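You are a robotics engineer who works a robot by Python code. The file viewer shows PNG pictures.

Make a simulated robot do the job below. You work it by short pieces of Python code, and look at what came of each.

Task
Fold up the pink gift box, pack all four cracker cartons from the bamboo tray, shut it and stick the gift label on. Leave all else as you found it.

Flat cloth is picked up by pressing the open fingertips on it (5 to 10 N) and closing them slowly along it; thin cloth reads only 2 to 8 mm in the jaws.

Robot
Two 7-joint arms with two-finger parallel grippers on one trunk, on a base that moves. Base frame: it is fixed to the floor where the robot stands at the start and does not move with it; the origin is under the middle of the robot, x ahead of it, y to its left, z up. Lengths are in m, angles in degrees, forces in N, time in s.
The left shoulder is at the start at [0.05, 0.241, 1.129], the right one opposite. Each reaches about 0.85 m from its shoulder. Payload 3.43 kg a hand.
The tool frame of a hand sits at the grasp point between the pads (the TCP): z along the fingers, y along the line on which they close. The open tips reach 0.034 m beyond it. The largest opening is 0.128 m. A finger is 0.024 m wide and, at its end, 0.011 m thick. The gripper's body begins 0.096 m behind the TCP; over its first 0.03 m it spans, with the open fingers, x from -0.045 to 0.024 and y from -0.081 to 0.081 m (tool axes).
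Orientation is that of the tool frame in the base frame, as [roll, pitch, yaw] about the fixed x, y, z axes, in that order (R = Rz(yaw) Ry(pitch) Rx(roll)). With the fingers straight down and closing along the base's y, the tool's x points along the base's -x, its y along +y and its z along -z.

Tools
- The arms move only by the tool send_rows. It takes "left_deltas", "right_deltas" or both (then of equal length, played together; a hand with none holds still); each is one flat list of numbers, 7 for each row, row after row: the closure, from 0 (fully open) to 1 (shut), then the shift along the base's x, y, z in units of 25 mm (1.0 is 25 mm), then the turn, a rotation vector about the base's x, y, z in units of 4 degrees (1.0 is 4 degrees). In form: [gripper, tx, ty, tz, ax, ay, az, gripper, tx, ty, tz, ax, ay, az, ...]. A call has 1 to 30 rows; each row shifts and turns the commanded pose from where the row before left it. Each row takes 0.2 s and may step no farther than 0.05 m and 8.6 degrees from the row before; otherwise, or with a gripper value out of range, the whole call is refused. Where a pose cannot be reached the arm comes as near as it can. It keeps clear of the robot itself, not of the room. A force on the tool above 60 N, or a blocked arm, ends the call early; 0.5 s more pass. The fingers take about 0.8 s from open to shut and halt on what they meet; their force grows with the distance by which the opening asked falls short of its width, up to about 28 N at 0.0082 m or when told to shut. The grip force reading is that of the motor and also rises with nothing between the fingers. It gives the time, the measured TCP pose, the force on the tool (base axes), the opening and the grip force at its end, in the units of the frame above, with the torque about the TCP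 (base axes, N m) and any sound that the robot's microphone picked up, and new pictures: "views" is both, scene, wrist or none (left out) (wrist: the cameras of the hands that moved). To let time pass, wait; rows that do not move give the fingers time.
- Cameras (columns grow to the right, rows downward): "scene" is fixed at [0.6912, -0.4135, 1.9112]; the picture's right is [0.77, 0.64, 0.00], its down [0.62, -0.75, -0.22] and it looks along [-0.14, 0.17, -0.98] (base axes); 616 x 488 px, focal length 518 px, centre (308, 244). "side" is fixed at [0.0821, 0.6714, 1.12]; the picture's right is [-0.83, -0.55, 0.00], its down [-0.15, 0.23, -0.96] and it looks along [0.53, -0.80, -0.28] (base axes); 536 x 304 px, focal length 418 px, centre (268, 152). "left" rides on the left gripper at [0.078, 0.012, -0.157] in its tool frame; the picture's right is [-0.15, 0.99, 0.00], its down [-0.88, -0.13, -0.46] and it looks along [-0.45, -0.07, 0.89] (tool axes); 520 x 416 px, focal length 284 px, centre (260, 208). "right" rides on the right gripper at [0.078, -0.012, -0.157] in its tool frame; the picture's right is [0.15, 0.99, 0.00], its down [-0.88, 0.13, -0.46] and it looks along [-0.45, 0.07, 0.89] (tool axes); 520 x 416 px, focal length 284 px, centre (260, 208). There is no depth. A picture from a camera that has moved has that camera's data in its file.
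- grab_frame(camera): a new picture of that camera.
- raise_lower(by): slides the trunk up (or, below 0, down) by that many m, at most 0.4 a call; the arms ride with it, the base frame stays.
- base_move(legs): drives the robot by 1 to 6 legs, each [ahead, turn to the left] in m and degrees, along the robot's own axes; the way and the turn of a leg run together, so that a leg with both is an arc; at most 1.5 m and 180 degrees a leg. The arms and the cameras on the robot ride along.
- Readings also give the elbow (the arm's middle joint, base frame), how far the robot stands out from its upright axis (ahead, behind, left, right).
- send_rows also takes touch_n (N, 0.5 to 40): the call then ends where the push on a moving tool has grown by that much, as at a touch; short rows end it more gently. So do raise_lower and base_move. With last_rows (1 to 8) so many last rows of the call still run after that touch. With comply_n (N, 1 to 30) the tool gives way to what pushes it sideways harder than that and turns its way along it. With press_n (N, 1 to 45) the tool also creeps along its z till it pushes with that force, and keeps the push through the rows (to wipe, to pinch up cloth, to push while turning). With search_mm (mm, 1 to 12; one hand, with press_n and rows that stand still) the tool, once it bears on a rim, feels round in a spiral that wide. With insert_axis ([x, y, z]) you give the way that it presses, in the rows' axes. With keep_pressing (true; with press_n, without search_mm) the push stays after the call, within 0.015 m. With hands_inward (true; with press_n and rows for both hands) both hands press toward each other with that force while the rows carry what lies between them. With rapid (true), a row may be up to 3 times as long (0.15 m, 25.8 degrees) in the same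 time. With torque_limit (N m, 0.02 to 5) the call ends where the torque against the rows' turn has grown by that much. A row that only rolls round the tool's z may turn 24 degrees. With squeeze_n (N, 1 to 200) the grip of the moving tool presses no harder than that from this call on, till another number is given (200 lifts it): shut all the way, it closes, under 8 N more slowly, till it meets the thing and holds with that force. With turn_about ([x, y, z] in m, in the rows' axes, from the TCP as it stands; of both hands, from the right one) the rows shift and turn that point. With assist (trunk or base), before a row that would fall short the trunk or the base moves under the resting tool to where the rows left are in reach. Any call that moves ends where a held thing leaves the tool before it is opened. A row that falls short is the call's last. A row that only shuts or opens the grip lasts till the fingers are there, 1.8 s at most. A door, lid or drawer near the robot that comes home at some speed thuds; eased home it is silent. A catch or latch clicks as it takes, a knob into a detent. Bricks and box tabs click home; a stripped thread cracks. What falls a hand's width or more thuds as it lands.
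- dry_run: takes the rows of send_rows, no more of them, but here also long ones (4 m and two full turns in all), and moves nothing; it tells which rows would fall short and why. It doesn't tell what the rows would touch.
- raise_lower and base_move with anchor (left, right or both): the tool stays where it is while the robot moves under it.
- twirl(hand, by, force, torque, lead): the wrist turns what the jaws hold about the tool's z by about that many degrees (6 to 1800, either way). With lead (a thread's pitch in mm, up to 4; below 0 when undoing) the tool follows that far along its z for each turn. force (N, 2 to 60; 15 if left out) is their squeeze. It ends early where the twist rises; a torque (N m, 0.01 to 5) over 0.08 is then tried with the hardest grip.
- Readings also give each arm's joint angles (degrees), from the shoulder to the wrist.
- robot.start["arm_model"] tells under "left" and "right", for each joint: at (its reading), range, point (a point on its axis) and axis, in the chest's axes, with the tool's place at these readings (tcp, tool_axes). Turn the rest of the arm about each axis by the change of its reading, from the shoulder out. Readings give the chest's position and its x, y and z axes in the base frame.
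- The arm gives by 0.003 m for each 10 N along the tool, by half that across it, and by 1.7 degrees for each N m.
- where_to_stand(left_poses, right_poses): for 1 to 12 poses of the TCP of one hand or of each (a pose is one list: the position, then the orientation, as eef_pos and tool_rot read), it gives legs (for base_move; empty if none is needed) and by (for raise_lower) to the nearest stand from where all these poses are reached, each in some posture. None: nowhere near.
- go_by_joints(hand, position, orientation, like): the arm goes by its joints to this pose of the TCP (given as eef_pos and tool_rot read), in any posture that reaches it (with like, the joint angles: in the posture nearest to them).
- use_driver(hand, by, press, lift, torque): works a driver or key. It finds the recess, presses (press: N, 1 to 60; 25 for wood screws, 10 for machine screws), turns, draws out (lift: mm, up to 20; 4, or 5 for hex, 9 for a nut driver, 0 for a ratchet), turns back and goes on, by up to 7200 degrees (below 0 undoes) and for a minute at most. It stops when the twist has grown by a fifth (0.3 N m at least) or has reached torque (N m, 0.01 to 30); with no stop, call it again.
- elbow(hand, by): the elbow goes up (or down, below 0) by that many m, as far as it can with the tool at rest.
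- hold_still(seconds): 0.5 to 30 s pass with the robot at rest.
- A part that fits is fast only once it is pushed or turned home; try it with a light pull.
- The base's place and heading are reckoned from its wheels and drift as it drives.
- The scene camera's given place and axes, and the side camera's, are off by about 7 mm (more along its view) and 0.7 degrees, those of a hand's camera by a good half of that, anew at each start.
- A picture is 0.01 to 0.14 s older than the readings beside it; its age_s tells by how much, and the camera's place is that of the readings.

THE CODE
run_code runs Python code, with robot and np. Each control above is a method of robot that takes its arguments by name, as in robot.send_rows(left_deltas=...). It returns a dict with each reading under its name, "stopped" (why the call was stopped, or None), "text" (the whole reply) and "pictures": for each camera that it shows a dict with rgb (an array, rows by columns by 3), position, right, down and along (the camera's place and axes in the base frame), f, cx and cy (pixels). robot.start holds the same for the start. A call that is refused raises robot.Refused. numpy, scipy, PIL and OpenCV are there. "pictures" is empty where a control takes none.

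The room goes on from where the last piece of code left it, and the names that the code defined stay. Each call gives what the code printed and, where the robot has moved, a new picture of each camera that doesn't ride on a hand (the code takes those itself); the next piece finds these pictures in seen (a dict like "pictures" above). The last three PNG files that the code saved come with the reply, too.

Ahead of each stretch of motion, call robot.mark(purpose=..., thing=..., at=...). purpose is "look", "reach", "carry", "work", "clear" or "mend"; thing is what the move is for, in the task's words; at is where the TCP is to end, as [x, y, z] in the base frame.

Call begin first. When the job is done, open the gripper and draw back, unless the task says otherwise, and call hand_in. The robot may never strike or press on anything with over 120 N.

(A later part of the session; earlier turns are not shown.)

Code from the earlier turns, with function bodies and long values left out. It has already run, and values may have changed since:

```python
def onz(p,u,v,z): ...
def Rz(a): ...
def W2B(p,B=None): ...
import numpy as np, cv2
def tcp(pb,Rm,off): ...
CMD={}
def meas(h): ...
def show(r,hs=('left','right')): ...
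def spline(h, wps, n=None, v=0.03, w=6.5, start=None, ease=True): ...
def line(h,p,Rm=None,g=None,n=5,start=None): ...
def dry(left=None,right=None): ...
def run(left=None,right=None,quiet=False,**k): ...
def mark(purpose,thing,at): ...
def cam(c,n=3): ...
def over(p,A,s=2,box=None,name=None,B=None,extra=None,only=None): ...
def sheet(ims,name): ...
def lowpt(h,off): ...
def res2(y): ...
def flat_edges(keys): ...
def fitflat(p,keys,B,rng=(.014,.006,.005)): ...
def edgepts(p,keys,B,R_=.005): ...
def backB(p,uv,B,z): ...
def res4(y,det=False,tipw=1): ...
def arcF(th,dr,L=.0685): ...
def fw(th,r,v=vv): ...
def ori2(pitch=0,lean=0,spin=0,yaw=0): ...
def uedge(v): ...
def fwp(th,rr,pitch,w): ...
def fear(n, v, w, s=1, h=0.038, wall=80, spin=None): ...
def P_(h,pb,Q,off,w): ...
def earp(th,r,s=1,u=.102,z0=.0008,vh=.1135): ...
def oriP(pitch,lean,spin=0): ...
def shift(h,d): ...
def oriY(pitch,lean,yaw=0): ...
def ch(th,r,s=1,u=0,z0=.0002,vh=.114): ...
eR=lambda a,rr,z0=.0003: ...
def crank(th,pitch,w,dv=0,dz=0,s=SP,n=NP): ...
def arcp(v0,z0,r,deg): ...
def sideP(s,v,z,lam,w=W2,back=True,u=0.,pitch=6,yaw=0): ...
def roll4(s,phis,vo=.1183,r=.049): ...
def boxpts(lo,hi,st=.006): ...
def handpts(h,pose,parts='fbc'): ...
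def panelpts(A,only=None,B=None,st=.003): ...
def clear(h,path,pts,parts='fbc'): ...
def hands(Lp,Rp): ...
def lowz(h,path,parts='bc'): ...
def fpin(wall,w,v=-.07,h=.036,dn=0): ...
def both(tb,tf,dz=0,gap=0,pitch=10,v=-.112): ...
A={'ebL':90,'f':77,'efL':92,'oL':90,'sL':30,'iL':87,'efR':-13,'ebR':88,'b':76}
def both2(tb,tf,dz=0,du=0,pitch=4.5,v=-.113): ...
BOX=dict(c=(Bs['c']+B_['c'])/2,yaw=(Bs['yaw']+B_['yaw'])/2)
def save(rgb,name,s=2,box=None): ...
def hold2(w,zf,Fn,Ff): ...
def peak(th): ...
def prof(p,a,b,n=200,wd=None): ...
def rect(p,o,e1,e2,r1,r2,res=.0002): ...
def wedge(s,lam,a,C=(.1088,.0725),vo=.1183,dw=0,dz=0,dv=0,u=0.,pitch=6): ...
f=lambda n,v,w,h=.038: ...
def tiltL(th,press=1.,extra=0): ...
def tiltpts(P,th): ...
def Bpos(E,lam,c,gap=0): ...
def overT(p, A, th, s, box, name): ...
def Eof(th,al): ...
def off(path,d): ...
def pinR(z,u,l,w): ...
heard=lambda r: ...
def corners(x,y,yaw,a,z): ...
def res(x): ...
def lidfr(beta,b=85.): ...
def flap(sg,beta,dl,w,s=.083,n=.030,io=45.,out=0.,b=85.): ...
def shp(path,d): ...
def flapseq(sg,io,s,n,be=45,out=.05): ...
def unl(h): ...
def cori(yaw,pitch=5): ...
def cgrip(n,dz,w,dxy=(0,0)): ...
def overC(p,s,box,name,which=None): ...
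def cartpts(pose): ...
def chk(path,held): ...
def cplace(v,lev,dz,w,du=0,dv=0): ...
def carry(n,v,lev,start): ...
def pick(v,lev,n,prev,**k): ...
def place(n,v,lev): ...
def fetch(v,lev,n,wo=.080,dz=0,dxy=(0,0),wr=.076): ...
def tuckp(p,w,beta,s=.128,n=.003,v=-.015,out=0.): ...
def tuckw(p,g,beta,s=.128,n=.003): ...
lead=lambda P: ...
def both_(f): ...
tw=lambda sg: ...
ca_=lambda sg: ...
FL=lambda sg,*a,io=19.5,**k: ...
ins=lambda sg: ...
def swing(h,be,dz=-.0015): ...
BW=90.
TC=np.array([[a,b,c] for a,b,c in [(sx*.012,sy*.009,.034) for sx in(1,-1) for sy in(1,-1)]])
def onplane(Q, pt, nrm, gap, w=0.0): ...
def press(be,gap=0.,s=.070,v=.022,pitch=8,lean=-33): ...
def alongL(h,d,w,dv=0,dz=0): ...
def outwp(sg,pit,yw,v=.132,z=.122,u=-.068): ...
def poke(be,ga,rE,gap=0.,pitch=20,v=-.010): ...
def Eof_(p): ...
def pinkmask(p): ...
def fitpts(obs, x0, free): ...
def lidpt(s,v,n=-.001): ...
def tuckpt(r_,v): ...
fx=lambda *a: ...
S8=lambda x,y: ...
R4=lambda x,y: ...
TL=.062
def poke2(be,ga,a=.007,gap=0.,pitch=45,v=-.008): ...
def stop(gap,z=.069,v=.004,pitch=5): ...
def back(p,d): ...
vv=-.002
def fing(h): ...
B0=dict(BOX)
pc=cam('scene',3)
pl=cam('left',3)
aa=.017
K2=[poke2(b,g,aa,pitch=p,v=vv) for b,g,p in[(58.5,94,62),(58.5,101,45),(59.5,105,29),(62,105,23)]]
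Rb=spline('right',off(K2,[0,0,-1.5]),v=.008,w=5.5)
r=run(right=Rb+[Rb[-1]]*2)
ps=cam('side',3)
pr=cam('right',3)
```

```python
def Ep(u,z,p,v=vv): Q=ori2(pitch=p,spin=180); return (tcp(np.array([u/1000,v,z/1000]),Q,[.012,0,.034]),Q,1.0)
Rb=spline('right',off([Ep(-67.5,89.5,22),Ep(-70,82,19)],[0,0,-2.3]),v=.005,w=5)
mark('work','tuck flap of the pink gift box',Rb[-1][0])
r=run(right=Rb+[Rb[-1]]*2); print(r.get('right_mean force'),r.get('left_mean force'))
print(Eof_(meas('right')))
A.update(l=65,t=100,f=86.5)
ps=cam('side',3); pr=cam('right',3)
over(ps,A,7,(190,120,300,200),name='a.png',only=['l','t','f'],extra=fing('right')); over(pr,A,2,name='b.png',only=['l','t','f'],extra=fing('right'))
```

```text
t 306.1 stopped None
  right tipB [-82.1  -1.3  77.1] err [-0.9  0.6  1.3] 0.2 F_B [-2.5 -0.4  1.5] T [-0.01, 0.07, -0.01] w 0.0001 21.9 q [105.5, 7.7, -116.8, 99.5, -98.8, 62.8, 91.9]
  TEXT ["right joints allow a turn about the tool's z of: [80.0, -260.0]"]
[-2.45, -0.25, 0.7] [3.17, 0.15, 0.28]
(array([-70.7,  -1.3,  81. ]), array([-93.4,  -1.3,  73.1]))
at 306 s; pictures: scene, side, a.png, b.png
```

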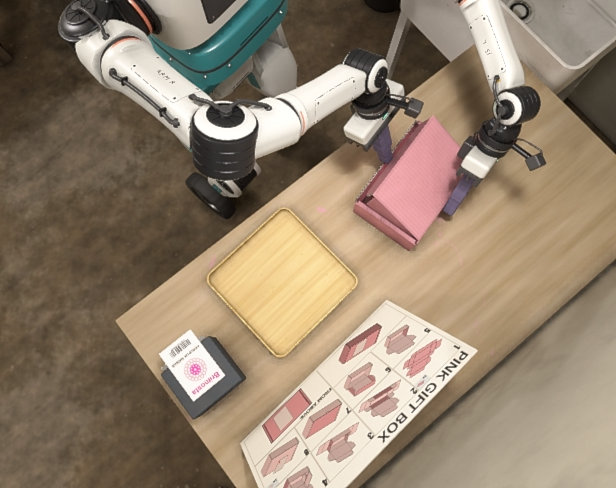

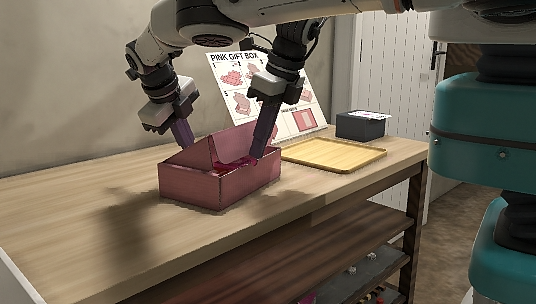

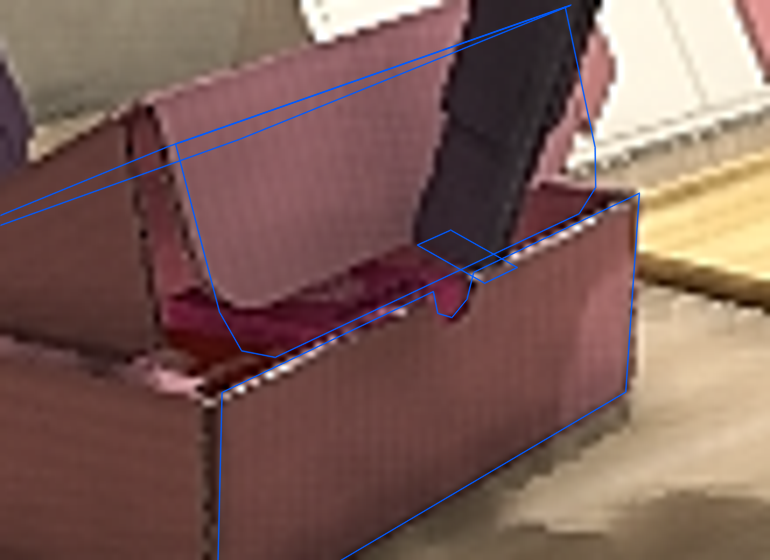

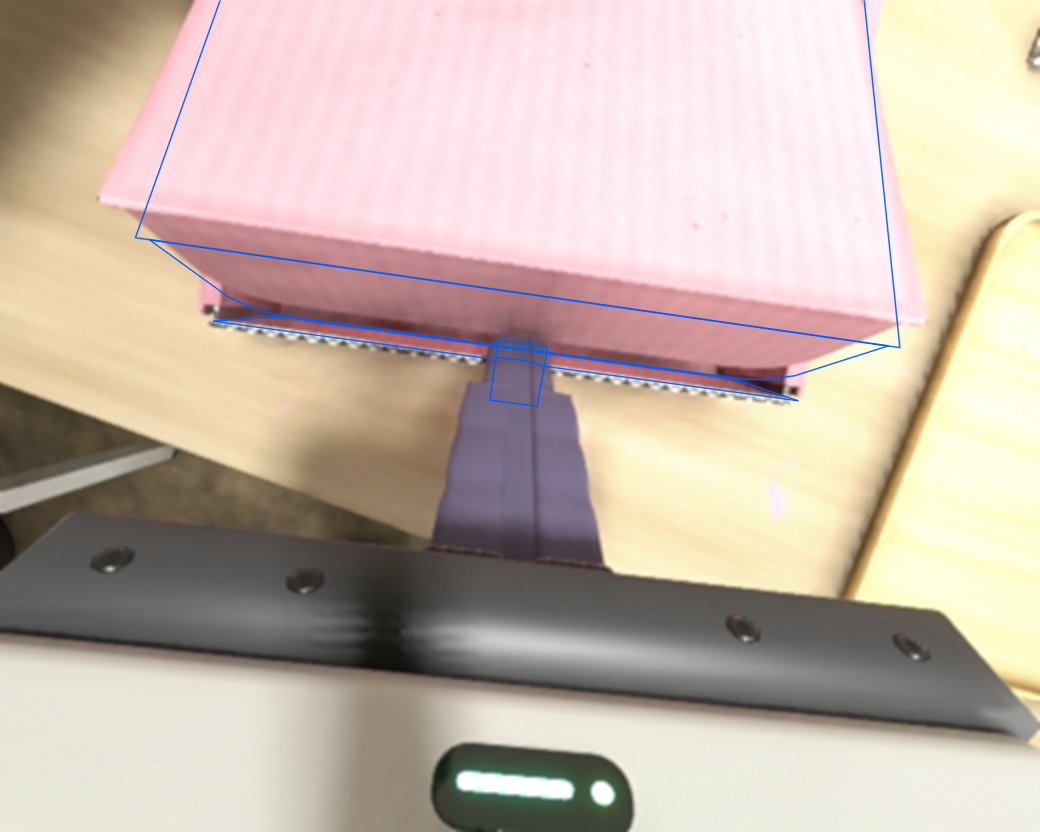

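```python
A.update(l=60.2,t=107,f=88)
pL,QL=meas('left'); cs=W2B(TC@QL.T+pL)*1000; print(cs.round(1)); print((W2B(TC@CMD['left'][1].T+CMD['left'][0])*1000).round(1))
ic=np.argmin(cs[:,2]+cs[:,0]*.3); vc=(W2B(TC@CMD['left'][1].T+CMD['left'][0]))[ic,1]; print(ic,vc)
QL=CMD['left'][1]
def Lc(u,z): return (tcp(np.array([u/1000,vc,z/1000]),QL,TC[ic]),QL,1.0)
def Ll(be,s,gap):
    H,sh,nh=lidfr(be,BW); q=(H+s/1000*sh-(gap+1.1)/1000*nh)*1000; return Lc(q[0],q[2])
Rb=spline('right',off([Ep(-63.5,86,19)],[0,0,-1.6]),v=.004)
La=spline('left',[Lc(74.0,66),Lc(73.2,69.3),Ll(60.2,6,-1.6),Ll(60.2,18,-2.2),Ll(60.2,32,-2.4)],v=.005)
print(len(La),hands(La,Rb)); r=dry(La,Rb)
```

```text
[[100.7 -14.8  55.6]
 [101.5   0.8  46.5]
 [ 76.8 -14.8  53.3]
 [ 77.6   0.8  44.3]]
[[ 99.3 -15.8  54.9]
 [100.1  -0.2  45.9]
 [ 75.4 -15.8  52.8]
 [ 76.2  -0.2  43.8]]
3 -0.0002057713659400547
15 [84, 81, 79, 77, 76, 75, 73, 69, 65, 62, 58, 55, 52, 50, 47]
DRY every row is in reach
at 306 s; pictures: scene, side
```

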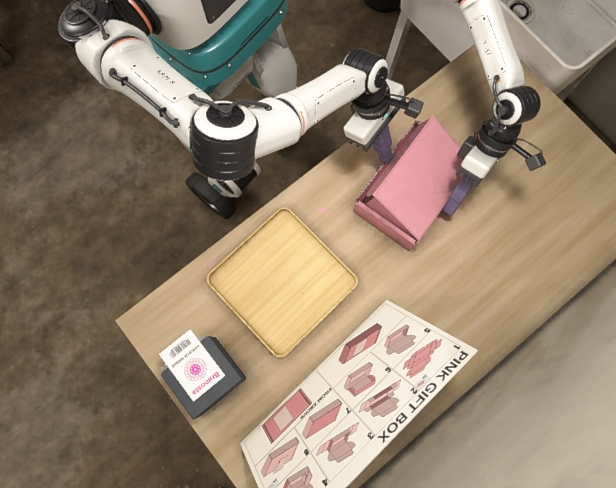

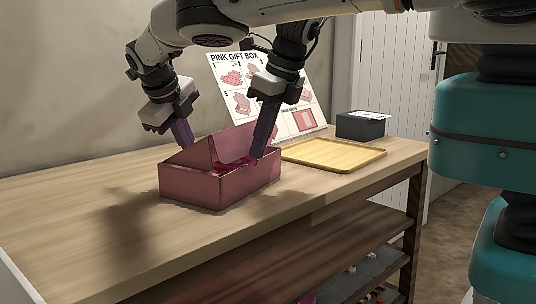

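```python
mark('work','lid of the pink gift box',La[-1][0])
r=run(La+[La[-1]]*2,Rb); print(r.get('right_mean force'),r.get('left_mean force'))
print(Eof_(meas('right')),lowpt('left',TC[ic]))
ps=cam('side',3); pr=cam('right',3)
over(ps,A,5,(140,105,320,225),name='a.png',only=['l','t','f','oL'],extra=fing('right')+fing('left')); over(pr,A,2,name='b.png',only=['l','t','f'],extra=fing('right'))
```

```text
t 309.7 stopped None
  left tipB [57.9 -6.5 89.1] err [0.6 1.7 0. ] 0.3 F_B [ 0.1 -0.1  0.4] T [0.03, 0.02, 0.03] w 0.0001 21.6 q [92.0, 16.9, -108.6, 57.7, -55.0, 53.7, 30.3]
  right tipB [-75.5  -1.5  82. ] err [-0.9  0.5  1.5] 0.3 F_B [-2.2 -0.2  0.5] T [-0.01, -0.01, -0.01] w 0.0001 22.0 q [105.7, 7.8, -116.4, 98.4, -98.1, 63.0, 90.5]
  TEXT ["left joints allow a turn about the tool's z of: [200.0, -160.0]", "right joints allow a turn about the tool's z of: [80.0, -260.0]"]
[-1.81, -0.04, 0.81] [1.12, -0.32, 0.83]
(array([-64.2,  -1.5,  86. ]), array([-86.8,  -1.5,  78. ])) [46.3435  1.3178 83.5395]
at 310 s; pictures: scene, side, a.png, b.png
```

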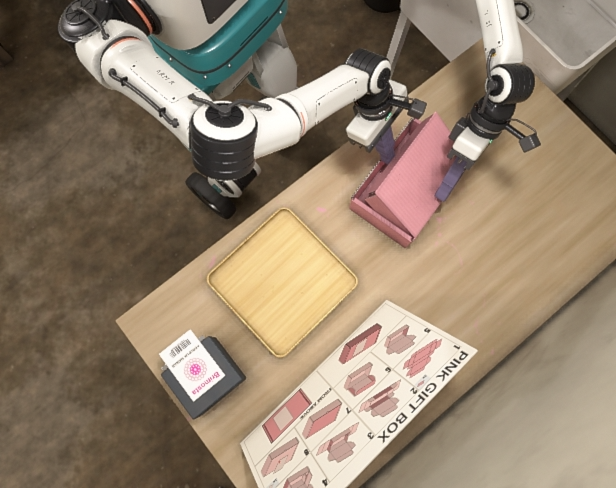

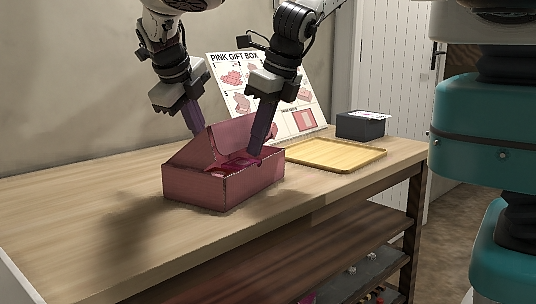

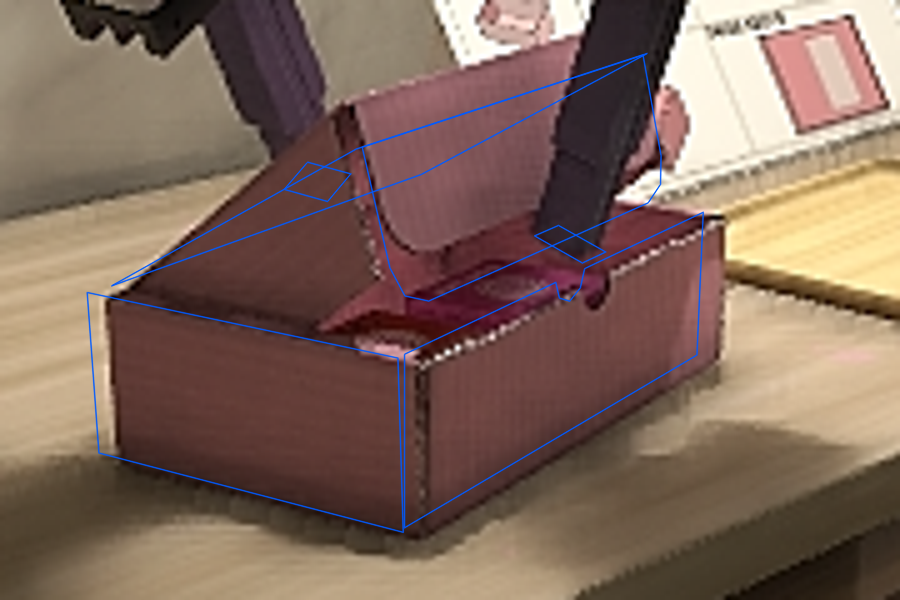

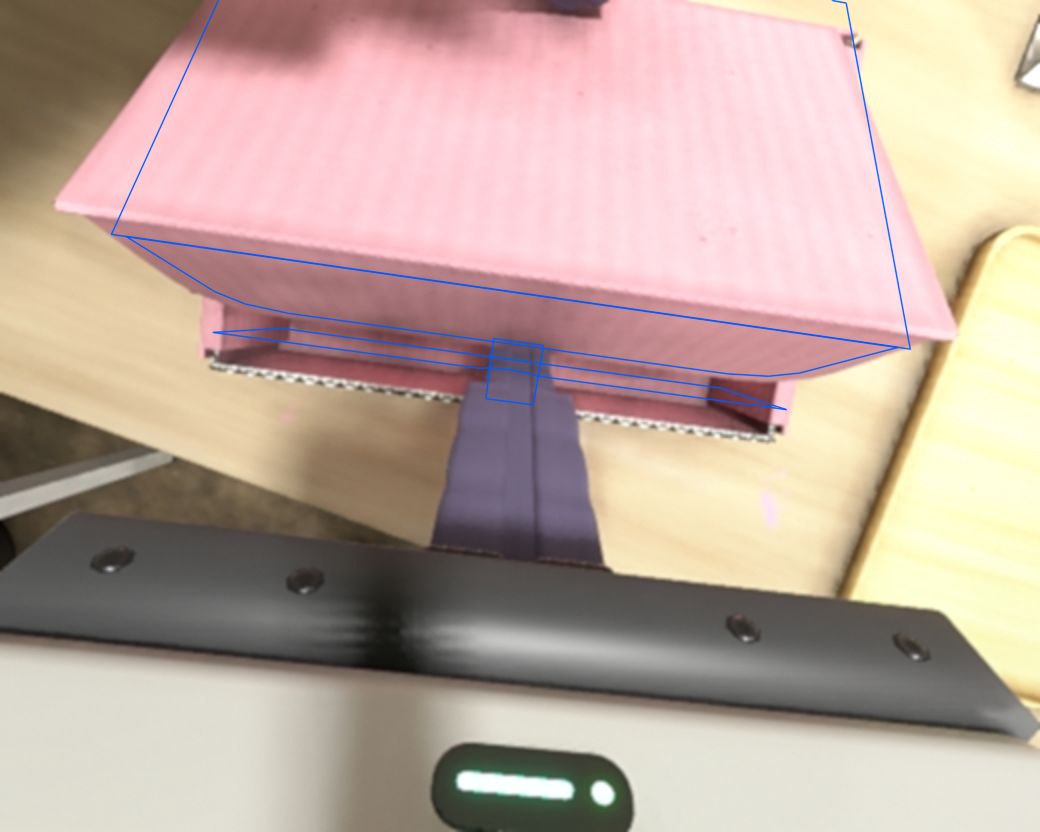

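```python
pc=cam('scene',3); pl=cam('left',3)
S=lambda x,y:(140+x/5,105+y/5)
obs=[(pr,lidpt(.1445,.1045),(55/2,206/2),1),(pr,lidpt(.1445,-.1045),(957/2,335/2),1),
     (pr,fx(-78,112,69),(211/2,364/2),1),(pr,fx(-78,-112,69),(773/2,437/2),1),
     (ps,fx(-76,116,0),S(422,538),1),(ps,fx(76,116,0),S(117,458),1),(ps,lidpt(.1445,.1045),S(345,102),1),
     (ps,tuckpt(.063,.082),S(422,251),1),(pr,tuckpt(.063,.06),(335/2,318/2),np.array([0,1]))]
x=fitpts(obs,[BOX['c'][0]-.01,BOX['c'][1],BOX['yaw'],52,114],[0,1,2,3,4]); print(x,np.degrees(x[2]))
BOX=dict(c=np.array([x[0],x[1],.8015]),yaw=x[2]); A.update(l=x[3],t=x[4],f=87)
over(ps,A,5,(140,95,320,225),name='a.png',only=['l','t','f','oL','dL'],extra=fing('right')+fing('left')); over(pr,A,2,name='b.png',only=['l','t','f'],extra=fing('right'))
sheet([over(pc,A,4,(340,100,490,260),only=['l','t','sR','oR']),over(pl,A,2,(70,140,420,320),only=['b','sL','sR'],extra=fing('left'))],'c.png')
print(Eof_(meas('right')),lowpt('left',TC[ic]),tuckpt(TL,0)(x[3],x[4]))
```

```text
res [-1.5  0.8  1.4  1.5 -0.7 -1.8  1.8 -1.5 -0.1  0.5 -0.8  0.5  0.3  0.
  0.4  1.5 -0.  -0.1]
[  0.6177   0.0165   0.0577  52.3374 113.6791] 3.305042134098018
(array([-55.3,  -2.8,  86. ]), array([-77.9,  -2.8,  78. ])) [55.2512 -0.2392 83.5395] [-0.0554  0.      0.0969]
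at 310 s; pictures: a.png, b.png, c.png
```

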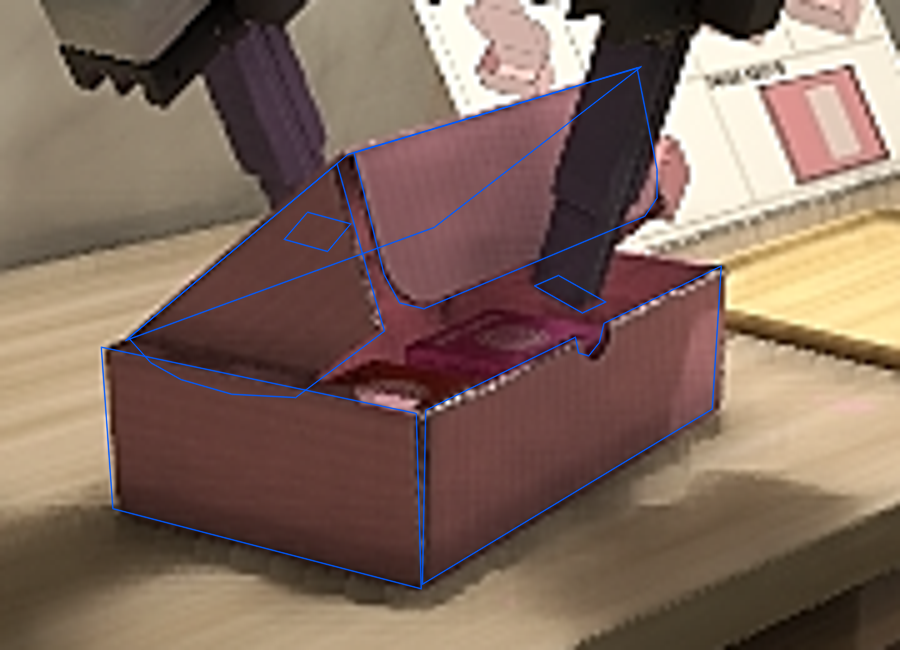

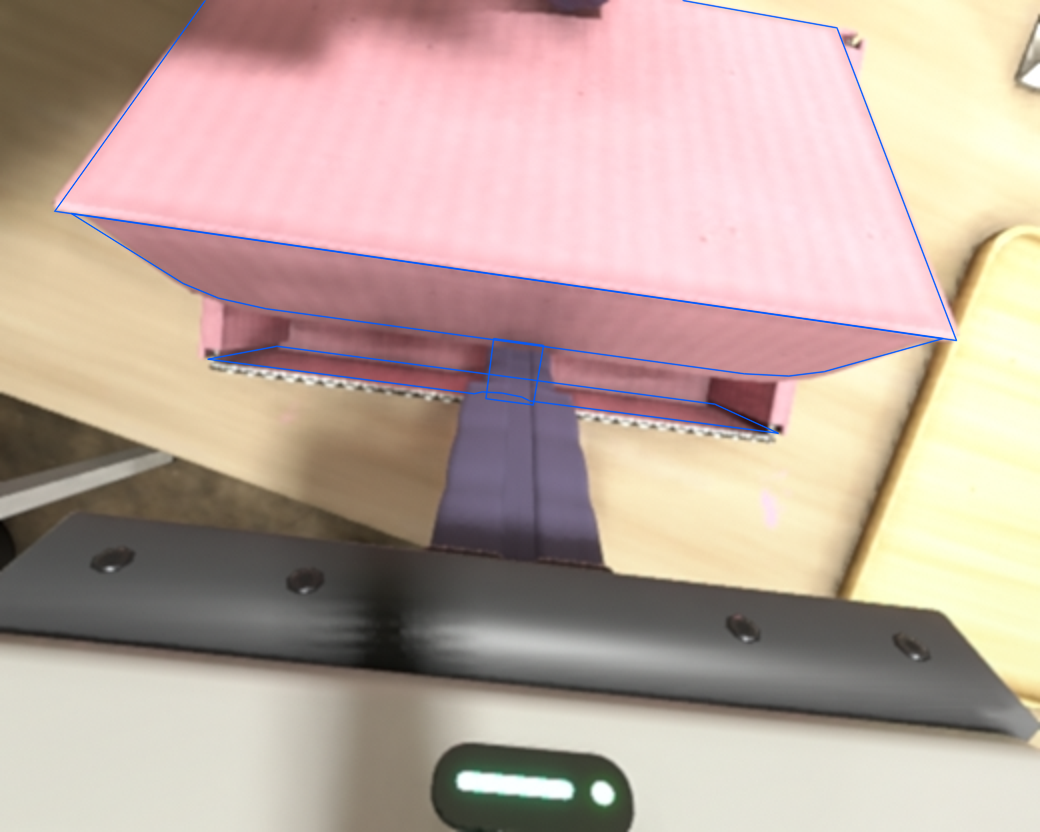

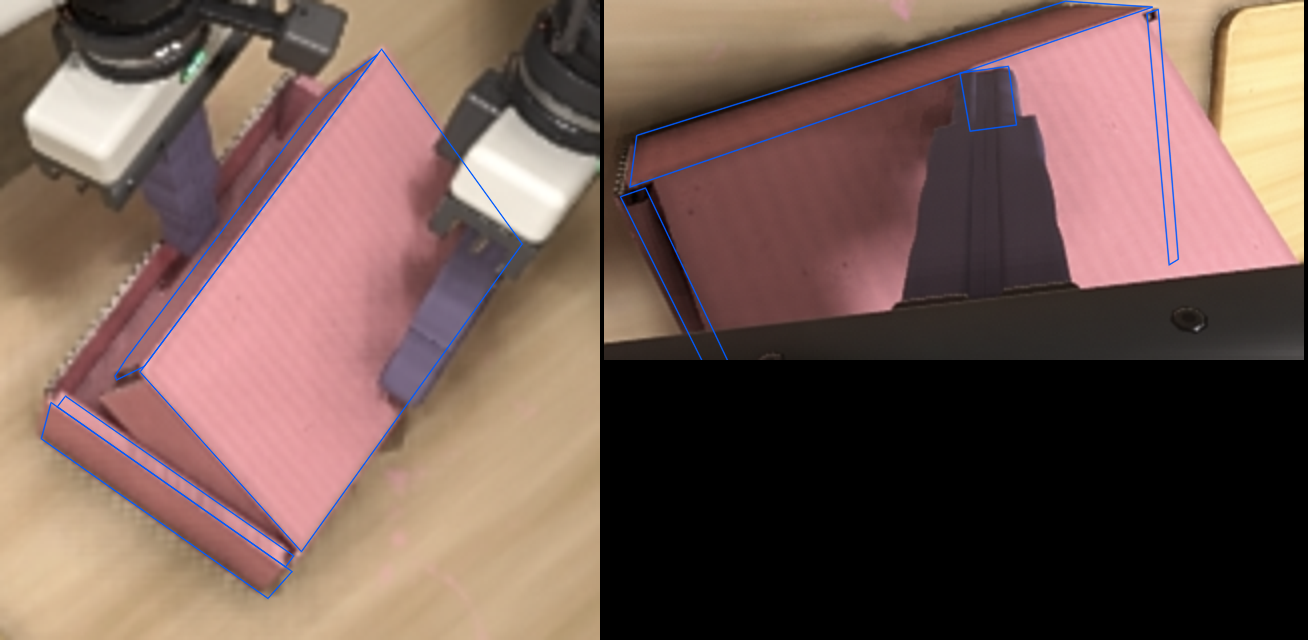

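```python
def Lq(be,s,gap,pitch,lean,v):
    Q=ori2(pitch=pitch,lean=lean,spin=180); H,sh,nh=lidfr(be,BW)
    return (tcp(H+s/1000*sh-(gap+1.1)/1000*nh+[0,v,0],Q,TC[ic]),Q,1.0)
for pit,ln,v in[(5,-30,0),(-5,-36,.004),(-8,-40,.008)]:
    La=spline('left',[Lq(52.5,42,-1.8,pit,ln,v),Lq(57,45,-2.6,pit,ln,v),Lq(63,45,-2.6,pit,ln,v)],n=14)
    Rb=spline('right',off([Ep(-63,87,7),Ep(-64,85,6),Ep(-65,83,6)],[0,0,-1.6]),n=14)
    print(hands(La,Rb),clear('left',La,panelpts(A,['l','t']),'bc')[:5],clear('right',Rb,panelpts(A,['l','t']),'bc')[:7]); r=dry(La,Rb)
```

```text
[43, 38, 33, 28, 23, 18, 12, 7, 3, 1, 2, 1, 1, 1] [51, 52, 52, 52, 52] [69, 69, 69, 69, 68, 67, 67]
DRY every row is in reach
[47, 47, 46, 45, 44, 42, 41, 39, 37, 34, 30, 27, 26, 26] [52, 54, 55, 56, 57] [69, 69, 69, 69, 68, 67, 67]
DRY every row is in reach
[47, 48, 48, 48, 47, 47, 46, 45, 44, 42, 42, 37, 35, 35] [52, 54, 55, 56, 57] [69, 69, 69, 69, 68, 67, 67]
DRY every row is in reach
at 310 s; pictures: scene, side
```

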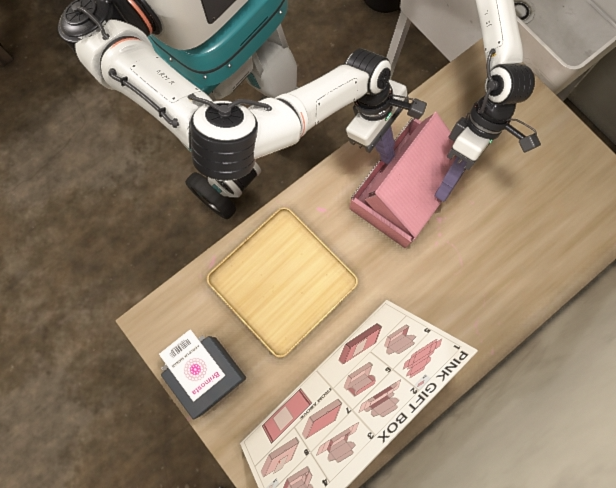

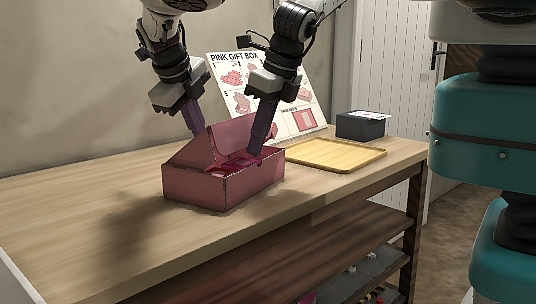

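```python
pit,ln,vl=-8,-40,.006
La=spline('left',[Lq(52.5,41,-1.8,pit,ln,vl),Lq(57,44,-2.8,pit,ln,vl),Lq(63,44,-2.8,pit,ln,vl)],v=.004,w=4,n=12)
Rb=line('right',*off([Ep(-62,87,8)],[0,0,-1.6])[0],n=7); Rb+=line('right',*off([Ep(-64,84,8)],[0,0,-1.6])[0],n=5,start=Rb[-1])
print(hands(La,Rb))
mark('work','lid of the pink gift box',La[-1][0])
r=run(La+[La[-1]]*2,Rb); print(r.get('right_mean force'),r.get('left_mean force'))
print(Eof_(meas('right')),lowpt('left',TC[ic]))
A.update(l=63,t=107)
ps=cam('side',3); pr=cam('right',3)
over(ps,A,5,(140,105,320,225),name='a.png',only=['l','t','f','oL'],extra=fing('right')+fing('left')); over(pr,A,2,name='b.png',only=['l','t','f'],extra=fing('right'))
```

```text
[47, 47, 47, 47, 47, 46, 45, 45, 44, 43, 42, 42]
t 312.6 stopped None
  left tipB [49.   1.1 96.8] err [1.7 2.4 5.3] 1.0 F_B [ 5.  -0.2  7.3] T [-0.07, -0.06, 0.05] w 0.0001 22.1 q [85.3, 17.8, -100.3, 46.1, -43.6, 66.1, 21.1]
  right tipB [-76.2  -1.4  82.1] err [-0.4  0.6  1.4] 0.2 F_B [-1.9 -1.1 -0.3] T [0.01, 0.04, -0.01] w 0.0001 21.6 q [103.3, 7.2, -113.3, 89.0, -84.0, 67.2, 76.4]
  TEXT ["left joints allow a turn about the tool's z of: [200.0, -160.0]", "right joints allow a turn about the tool's z of: [110.0, -240.0]"]
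[-1.77, -0.15, -0.82] [4.73, 0.88, 7.4]
(array([-64.3,  -1.4,  83.8]), array([-88.1,  -1.5,  80.4])) [36.313   7.894  92.5093]
at 313 s; pictures: scene, side, a.png, b.png
```

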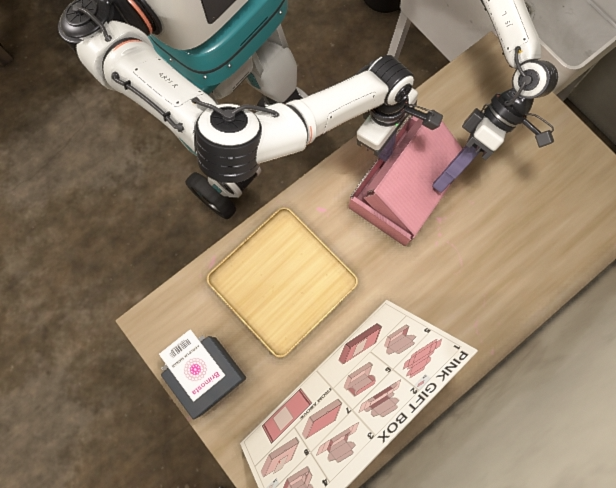

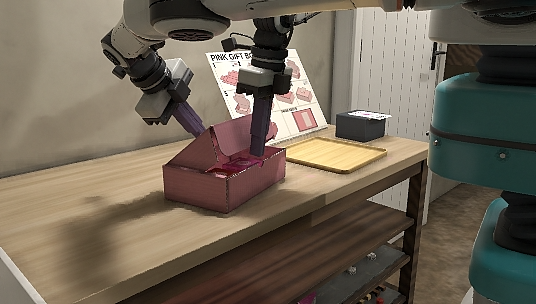

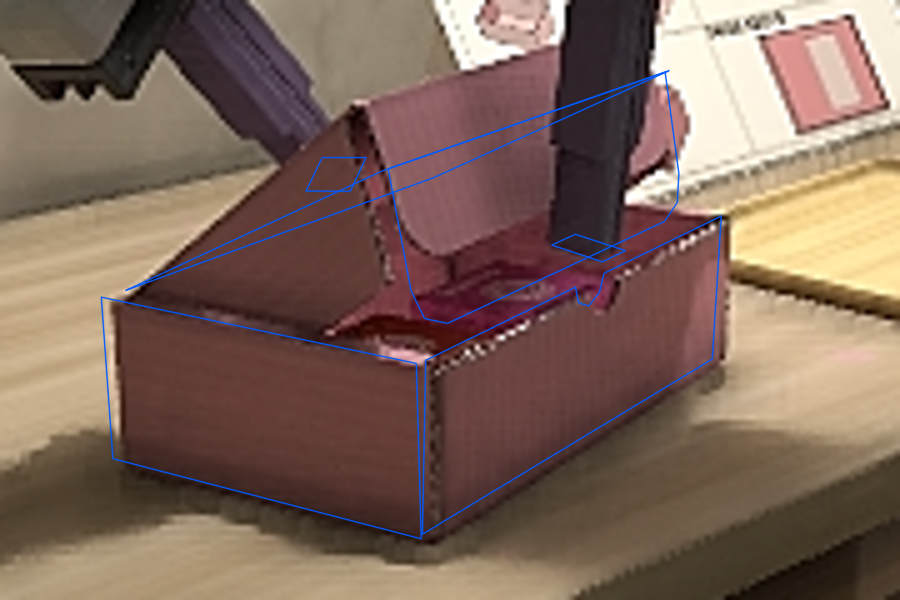

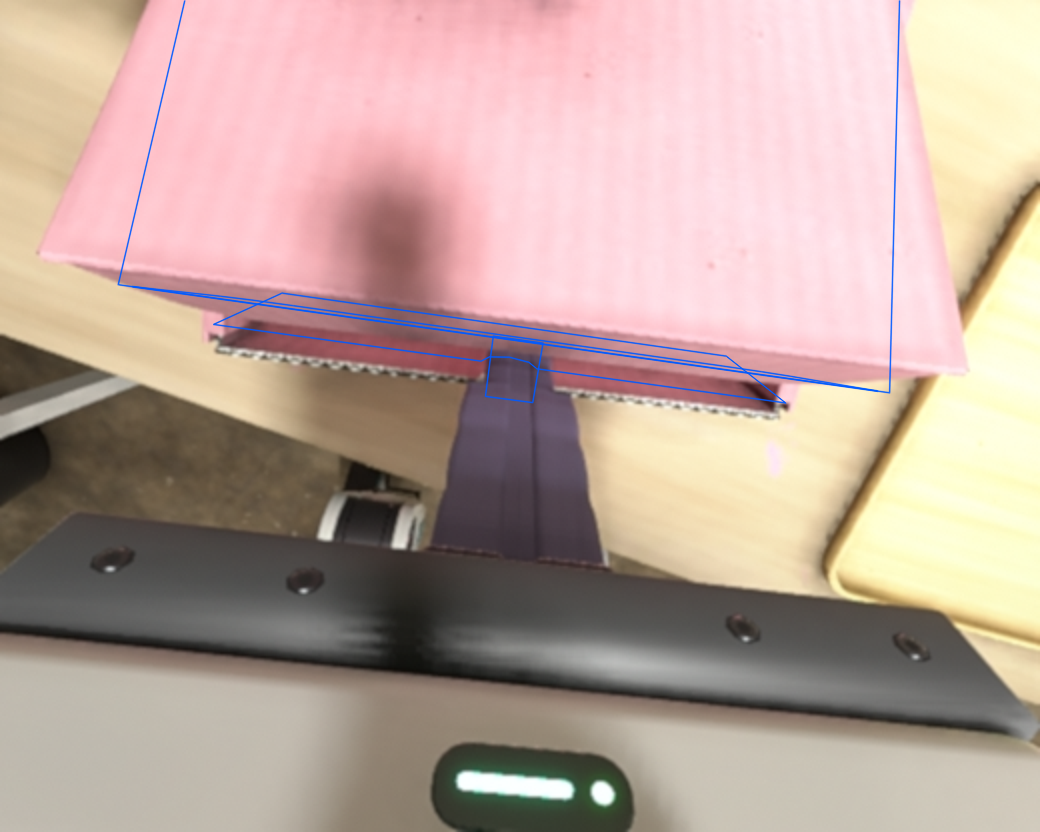

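```python
pc=cam('scene',5); pl=cam('left',3); ps=cam('side',5)
save(pc['rgb'],'a.png',8,(335,150,445,255)); save(ps['rgb'],'b.png',8,(155,115,295,220)); save(pl['rgb'],'c.png',2)
```

```text
at 313 s; pictures: a.png, b.png, c.png
```

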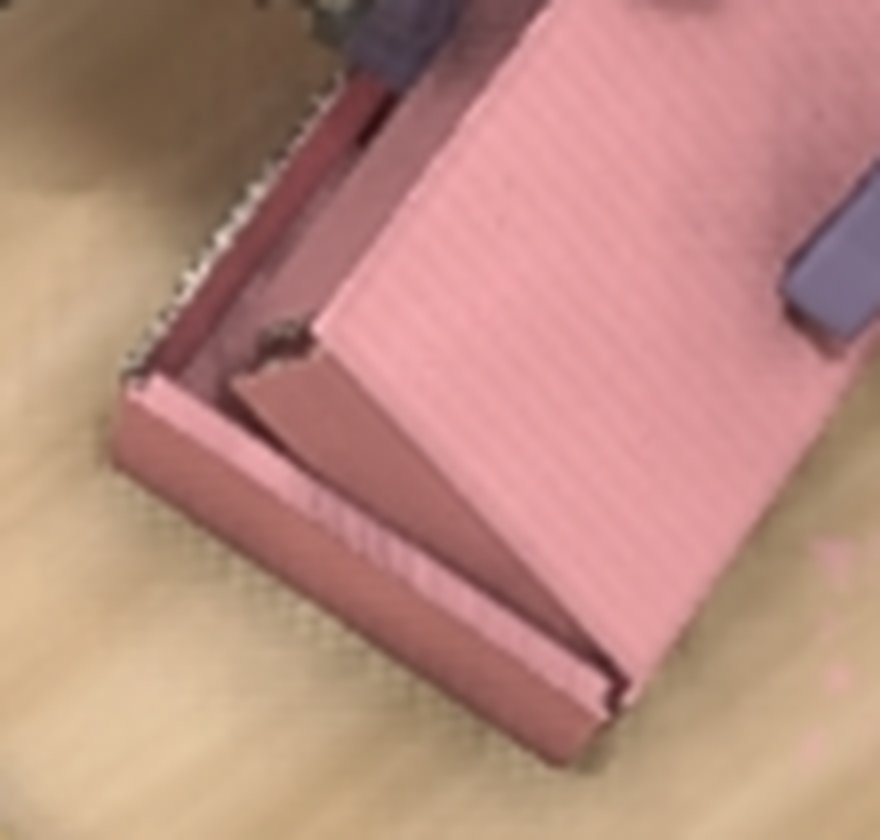

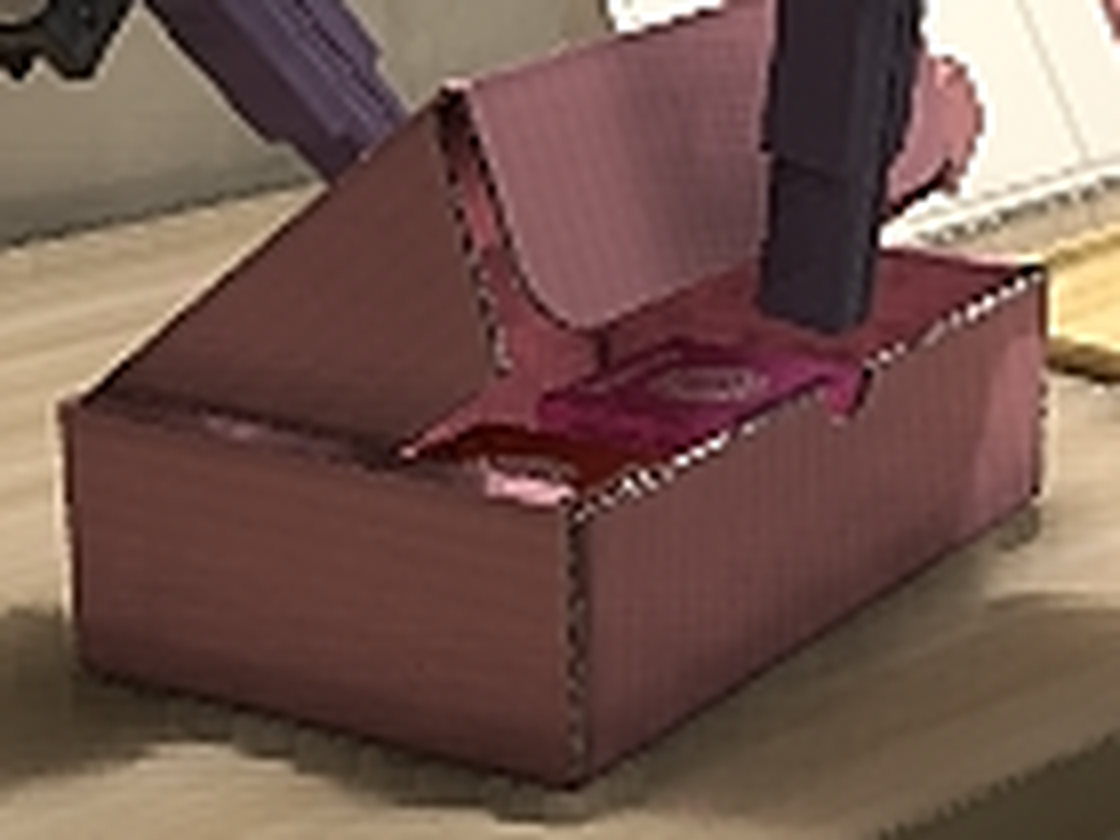

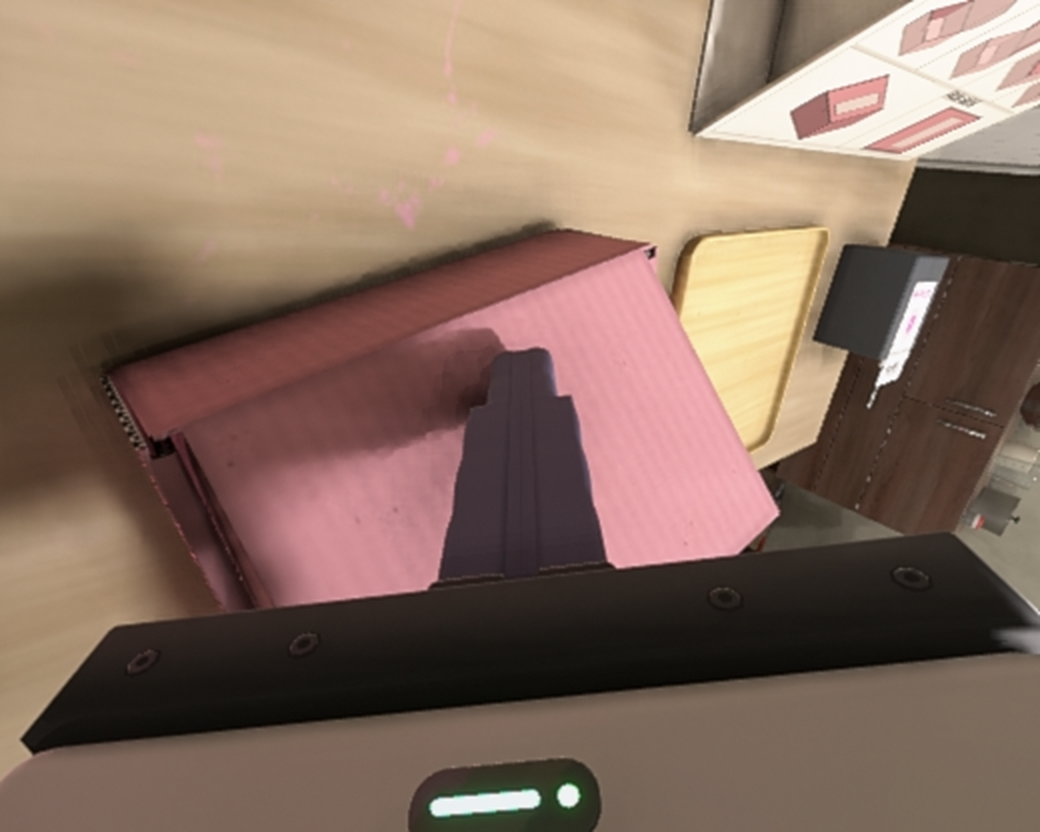

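```python
S=lambda x,y:(155+x/8,115+y/8); C=lambda x,y:(335+x/8,150+y/8)
obs=[(pr,lidpt(.1445,.1045),(39/2,254/2),1),(pr,lidpt(.1445,-.1045),(968/2,373/2),1),
     (pr,fx(-79,112,69),(218/2,348/2),1),(pr,fx(-79,-112,69),(779/2,415/2),1),
     (ps,fx(-76,116,0),S(572,790),1),(ps,fx(76,116,0),S(78,668),1),(ps,lidpt(.1445,.1045),S(448,85),1),
     (ps,tuckpt(.063,.082),S(590,328),1),(pc,lidpt(.1445,-.1045),C(313,328),1),(pc,fx(76,-116,0),C(560,768),1),(pc,fx(-76,-116,0),C(113,462),1),
     (pl,fx(75,-113,0),(556/2,229/2),1),(pl,fx(75,113,0),(110/2,372/2),.5),(pl,lidpt(.1445,-.1045),(780/2,514/2),1)]
x=fitpts(obs,[BOX['c'][0]-.004,BOX['c'][1],BOX['yaw'],53,114],[0,1,2,3,4]); print(x,np.degrees(x[2]))
BOX=dict(c=np.array([x[0],x[1],.8015]),yaw=x[2]); A.update(l=x[3],t=x[4],f=87)
over(ps,A,5,(140,95,320,225),name='a.png',only=['l','t','f','oL','dL'],extra=fing('right')+fing('left')); over(pr,A,2,name='b.png',only=['l','t','f'],extra=fing('right'))
q=lowpt('left',TC[ic])/1000; H,sh,nh=lidfr(x[3],BW)
print(Eof_(meas('right')),q,(q-H)@sh,(q-H)@-nh,tuckpt(TL,0)(x[3],x[4]))
pit,ln,vl=-14,-42,.002
La=spline('left',[Lq(x[3]+.5,56,-3.2,-11,-41,.003),Lq(x[3]+3,72,-2.5,pit,ln,vl),Lq(63,74,-2.3,pit,ln,vl)],v=.005,w=4)
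Rb=line('right',*off([Ep(-62,77,9)],[0,0,-1.4])[0],n=len(La))
print(len(La),hands(La,Rb)); r=dry(La,Rb)
```

```text
res [-1.6  1.4  0.2  1.8 -1.7 -0.3  0.   0.4  1.   0.4 -0.3 -0.3  1.  -0.1
  0.1  0.7 -0.1  0.4  1.   1.6 -0.3  0.8  1.  -3.9  0.2 -2.8  1.2 -1.5]
[  0.6117   0.0176   0.0716  51.9498 110.85  ] 4.101054191963932
(array([-58.4,  -2.1,  83.8]), array([-82.2,  -1.8,  80.4])) [0.0423 0.0058 0.0925] 0.0396081068985838 -0.0008295275222247627 [-0.0581  0.      0.0986]
11 [42, 42, 41, 40, 39, 37, 35, 34, 32, 31, 31]
DRY every row is in reach
at 313 s; pictures: scene, side, a.png, b.png
```

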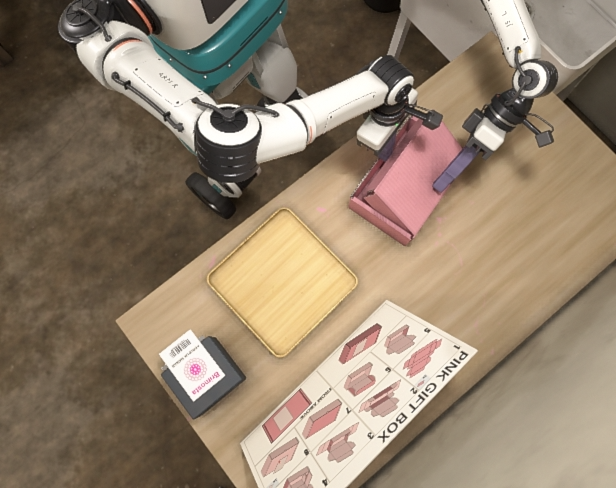

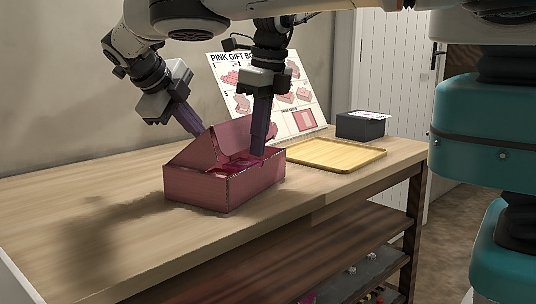

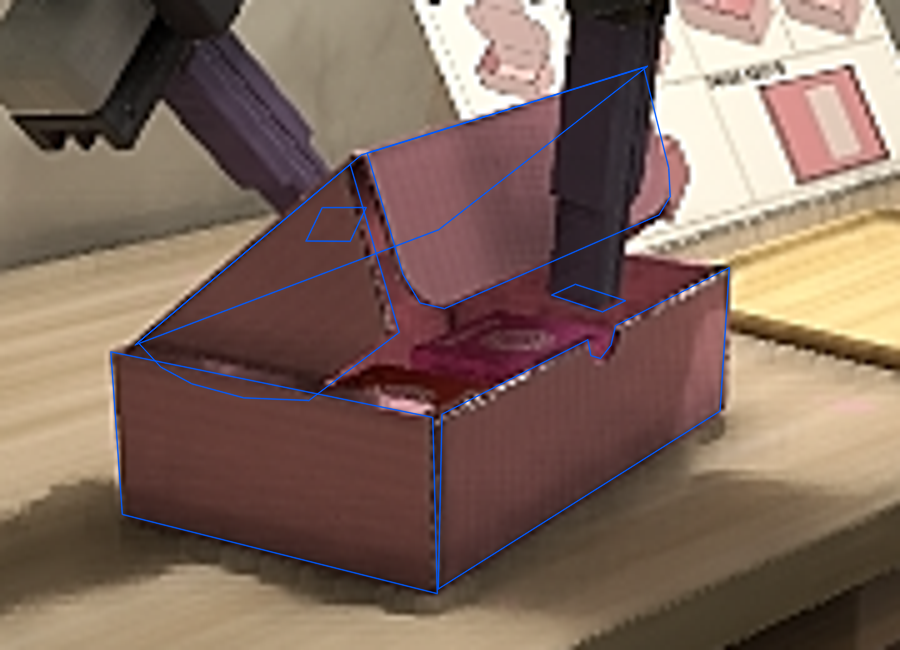

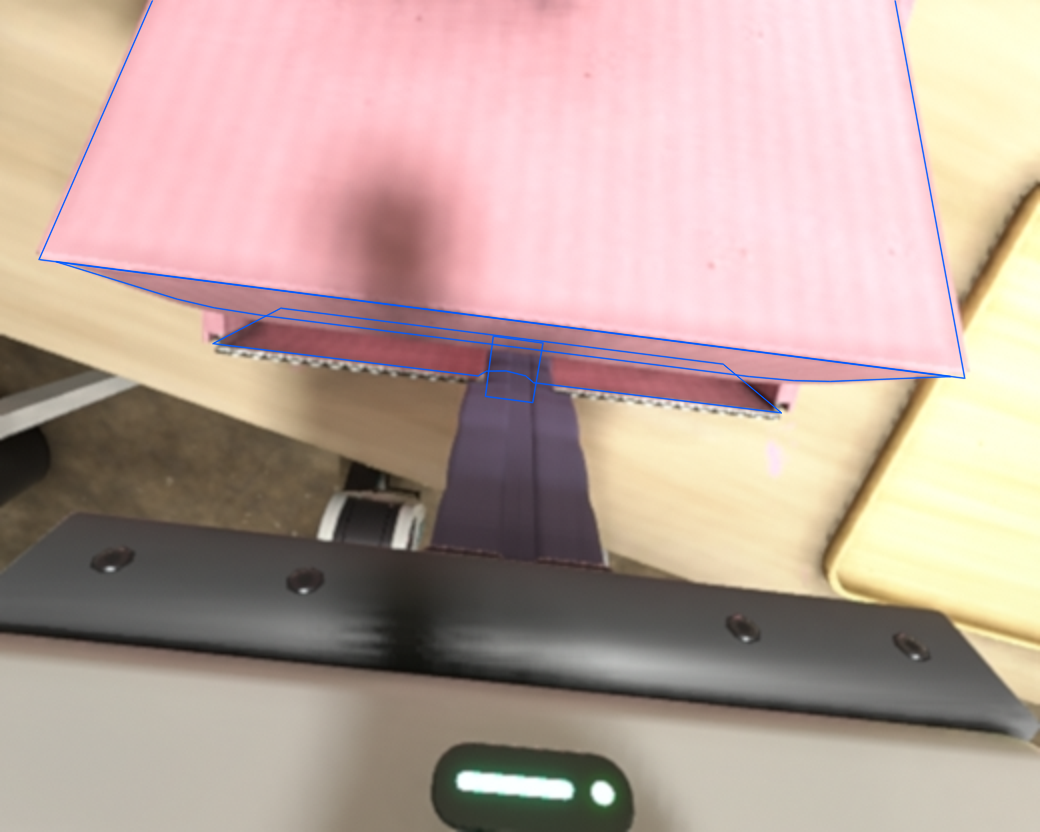

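```python
La=spline('left',[Lq(52,44,-3.2,-9,-40,.003),Lq(52.3,63,-3.2,-12,-41,.002),Lq(55,74,-4.2,pit,ln,.001),Lq(62,76,-4.5,pit,ln,.001),Lq(68,76,-4.3,pit,ln,.001)],v=.005,w=4)
n=len(La); Rb=[CMD['right']]*5+spline('right',off([Ep(-61,80,9),Ep(-65,77,13)],[0,0,-1.4]),n=n-5)
print(n,hands(La,Rb))
mark('work','lid of the pink gift box',La[-1][0])
r=run(La+[La[-1]]*2,Rb); print(r.get('right_mean force'),r.get('left_mean force'))
print(Eof_(meas('right')),lowpt('left',TC[ic]))
A.update(l=68,t=107)
ps=cam('side',3); pr=cam('right',3)
over(ps,A,5,(140,105,320,225),name='a.png',only=['l','t','f','oL'],extra=fing('right')+fing('left')); over(pr,A,2,name='b.png',only=['l','t','f'],extra=fing('right'))
```

```text
14 [42, 42, 41, 40, 37, 36, 36, 35, 36, 37, 38, 40, 43, 45]
t 316.0 stopped None
  left tipB [ 14.6  -4.6 100.6] err [-1.   1.2  3.3] 0.4 F_B [ 0.2 -0.   5.6] T [-0.04, 0.06, 0.01] w 0.0001 21.7 q [85.0, 22.5, -100.0, 55.7, -41.9, 65.6, 27.5]
  right tipB [-77.   -0.9  75.2] err [-0.4  1.3  2.3] 0.3 F_B [-2.7  0.3 -1.7] T [0.02, 0.07, 0.01] w 0.0001 22.0 q [104.6, 7.4, -115.5, 95.3, -90.7, 64.1, 83.9]
  TEXT ["left joints allow a turn about the tool's z of: [200.0, -160.0]", "right joints allow a turn about the tool's z of: [90.0, -250.0]"]
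[-2.86, 0.15, -1.75] [1.22, 1.28, 7.55]
(array([-65.3,  -0.9,  77.9]), array([-88.7,  -0.9,  72.5])) [ 1.5566  2.0833 97.5861]
at 316 s; pictures: scene, side, a.png, b.png
```

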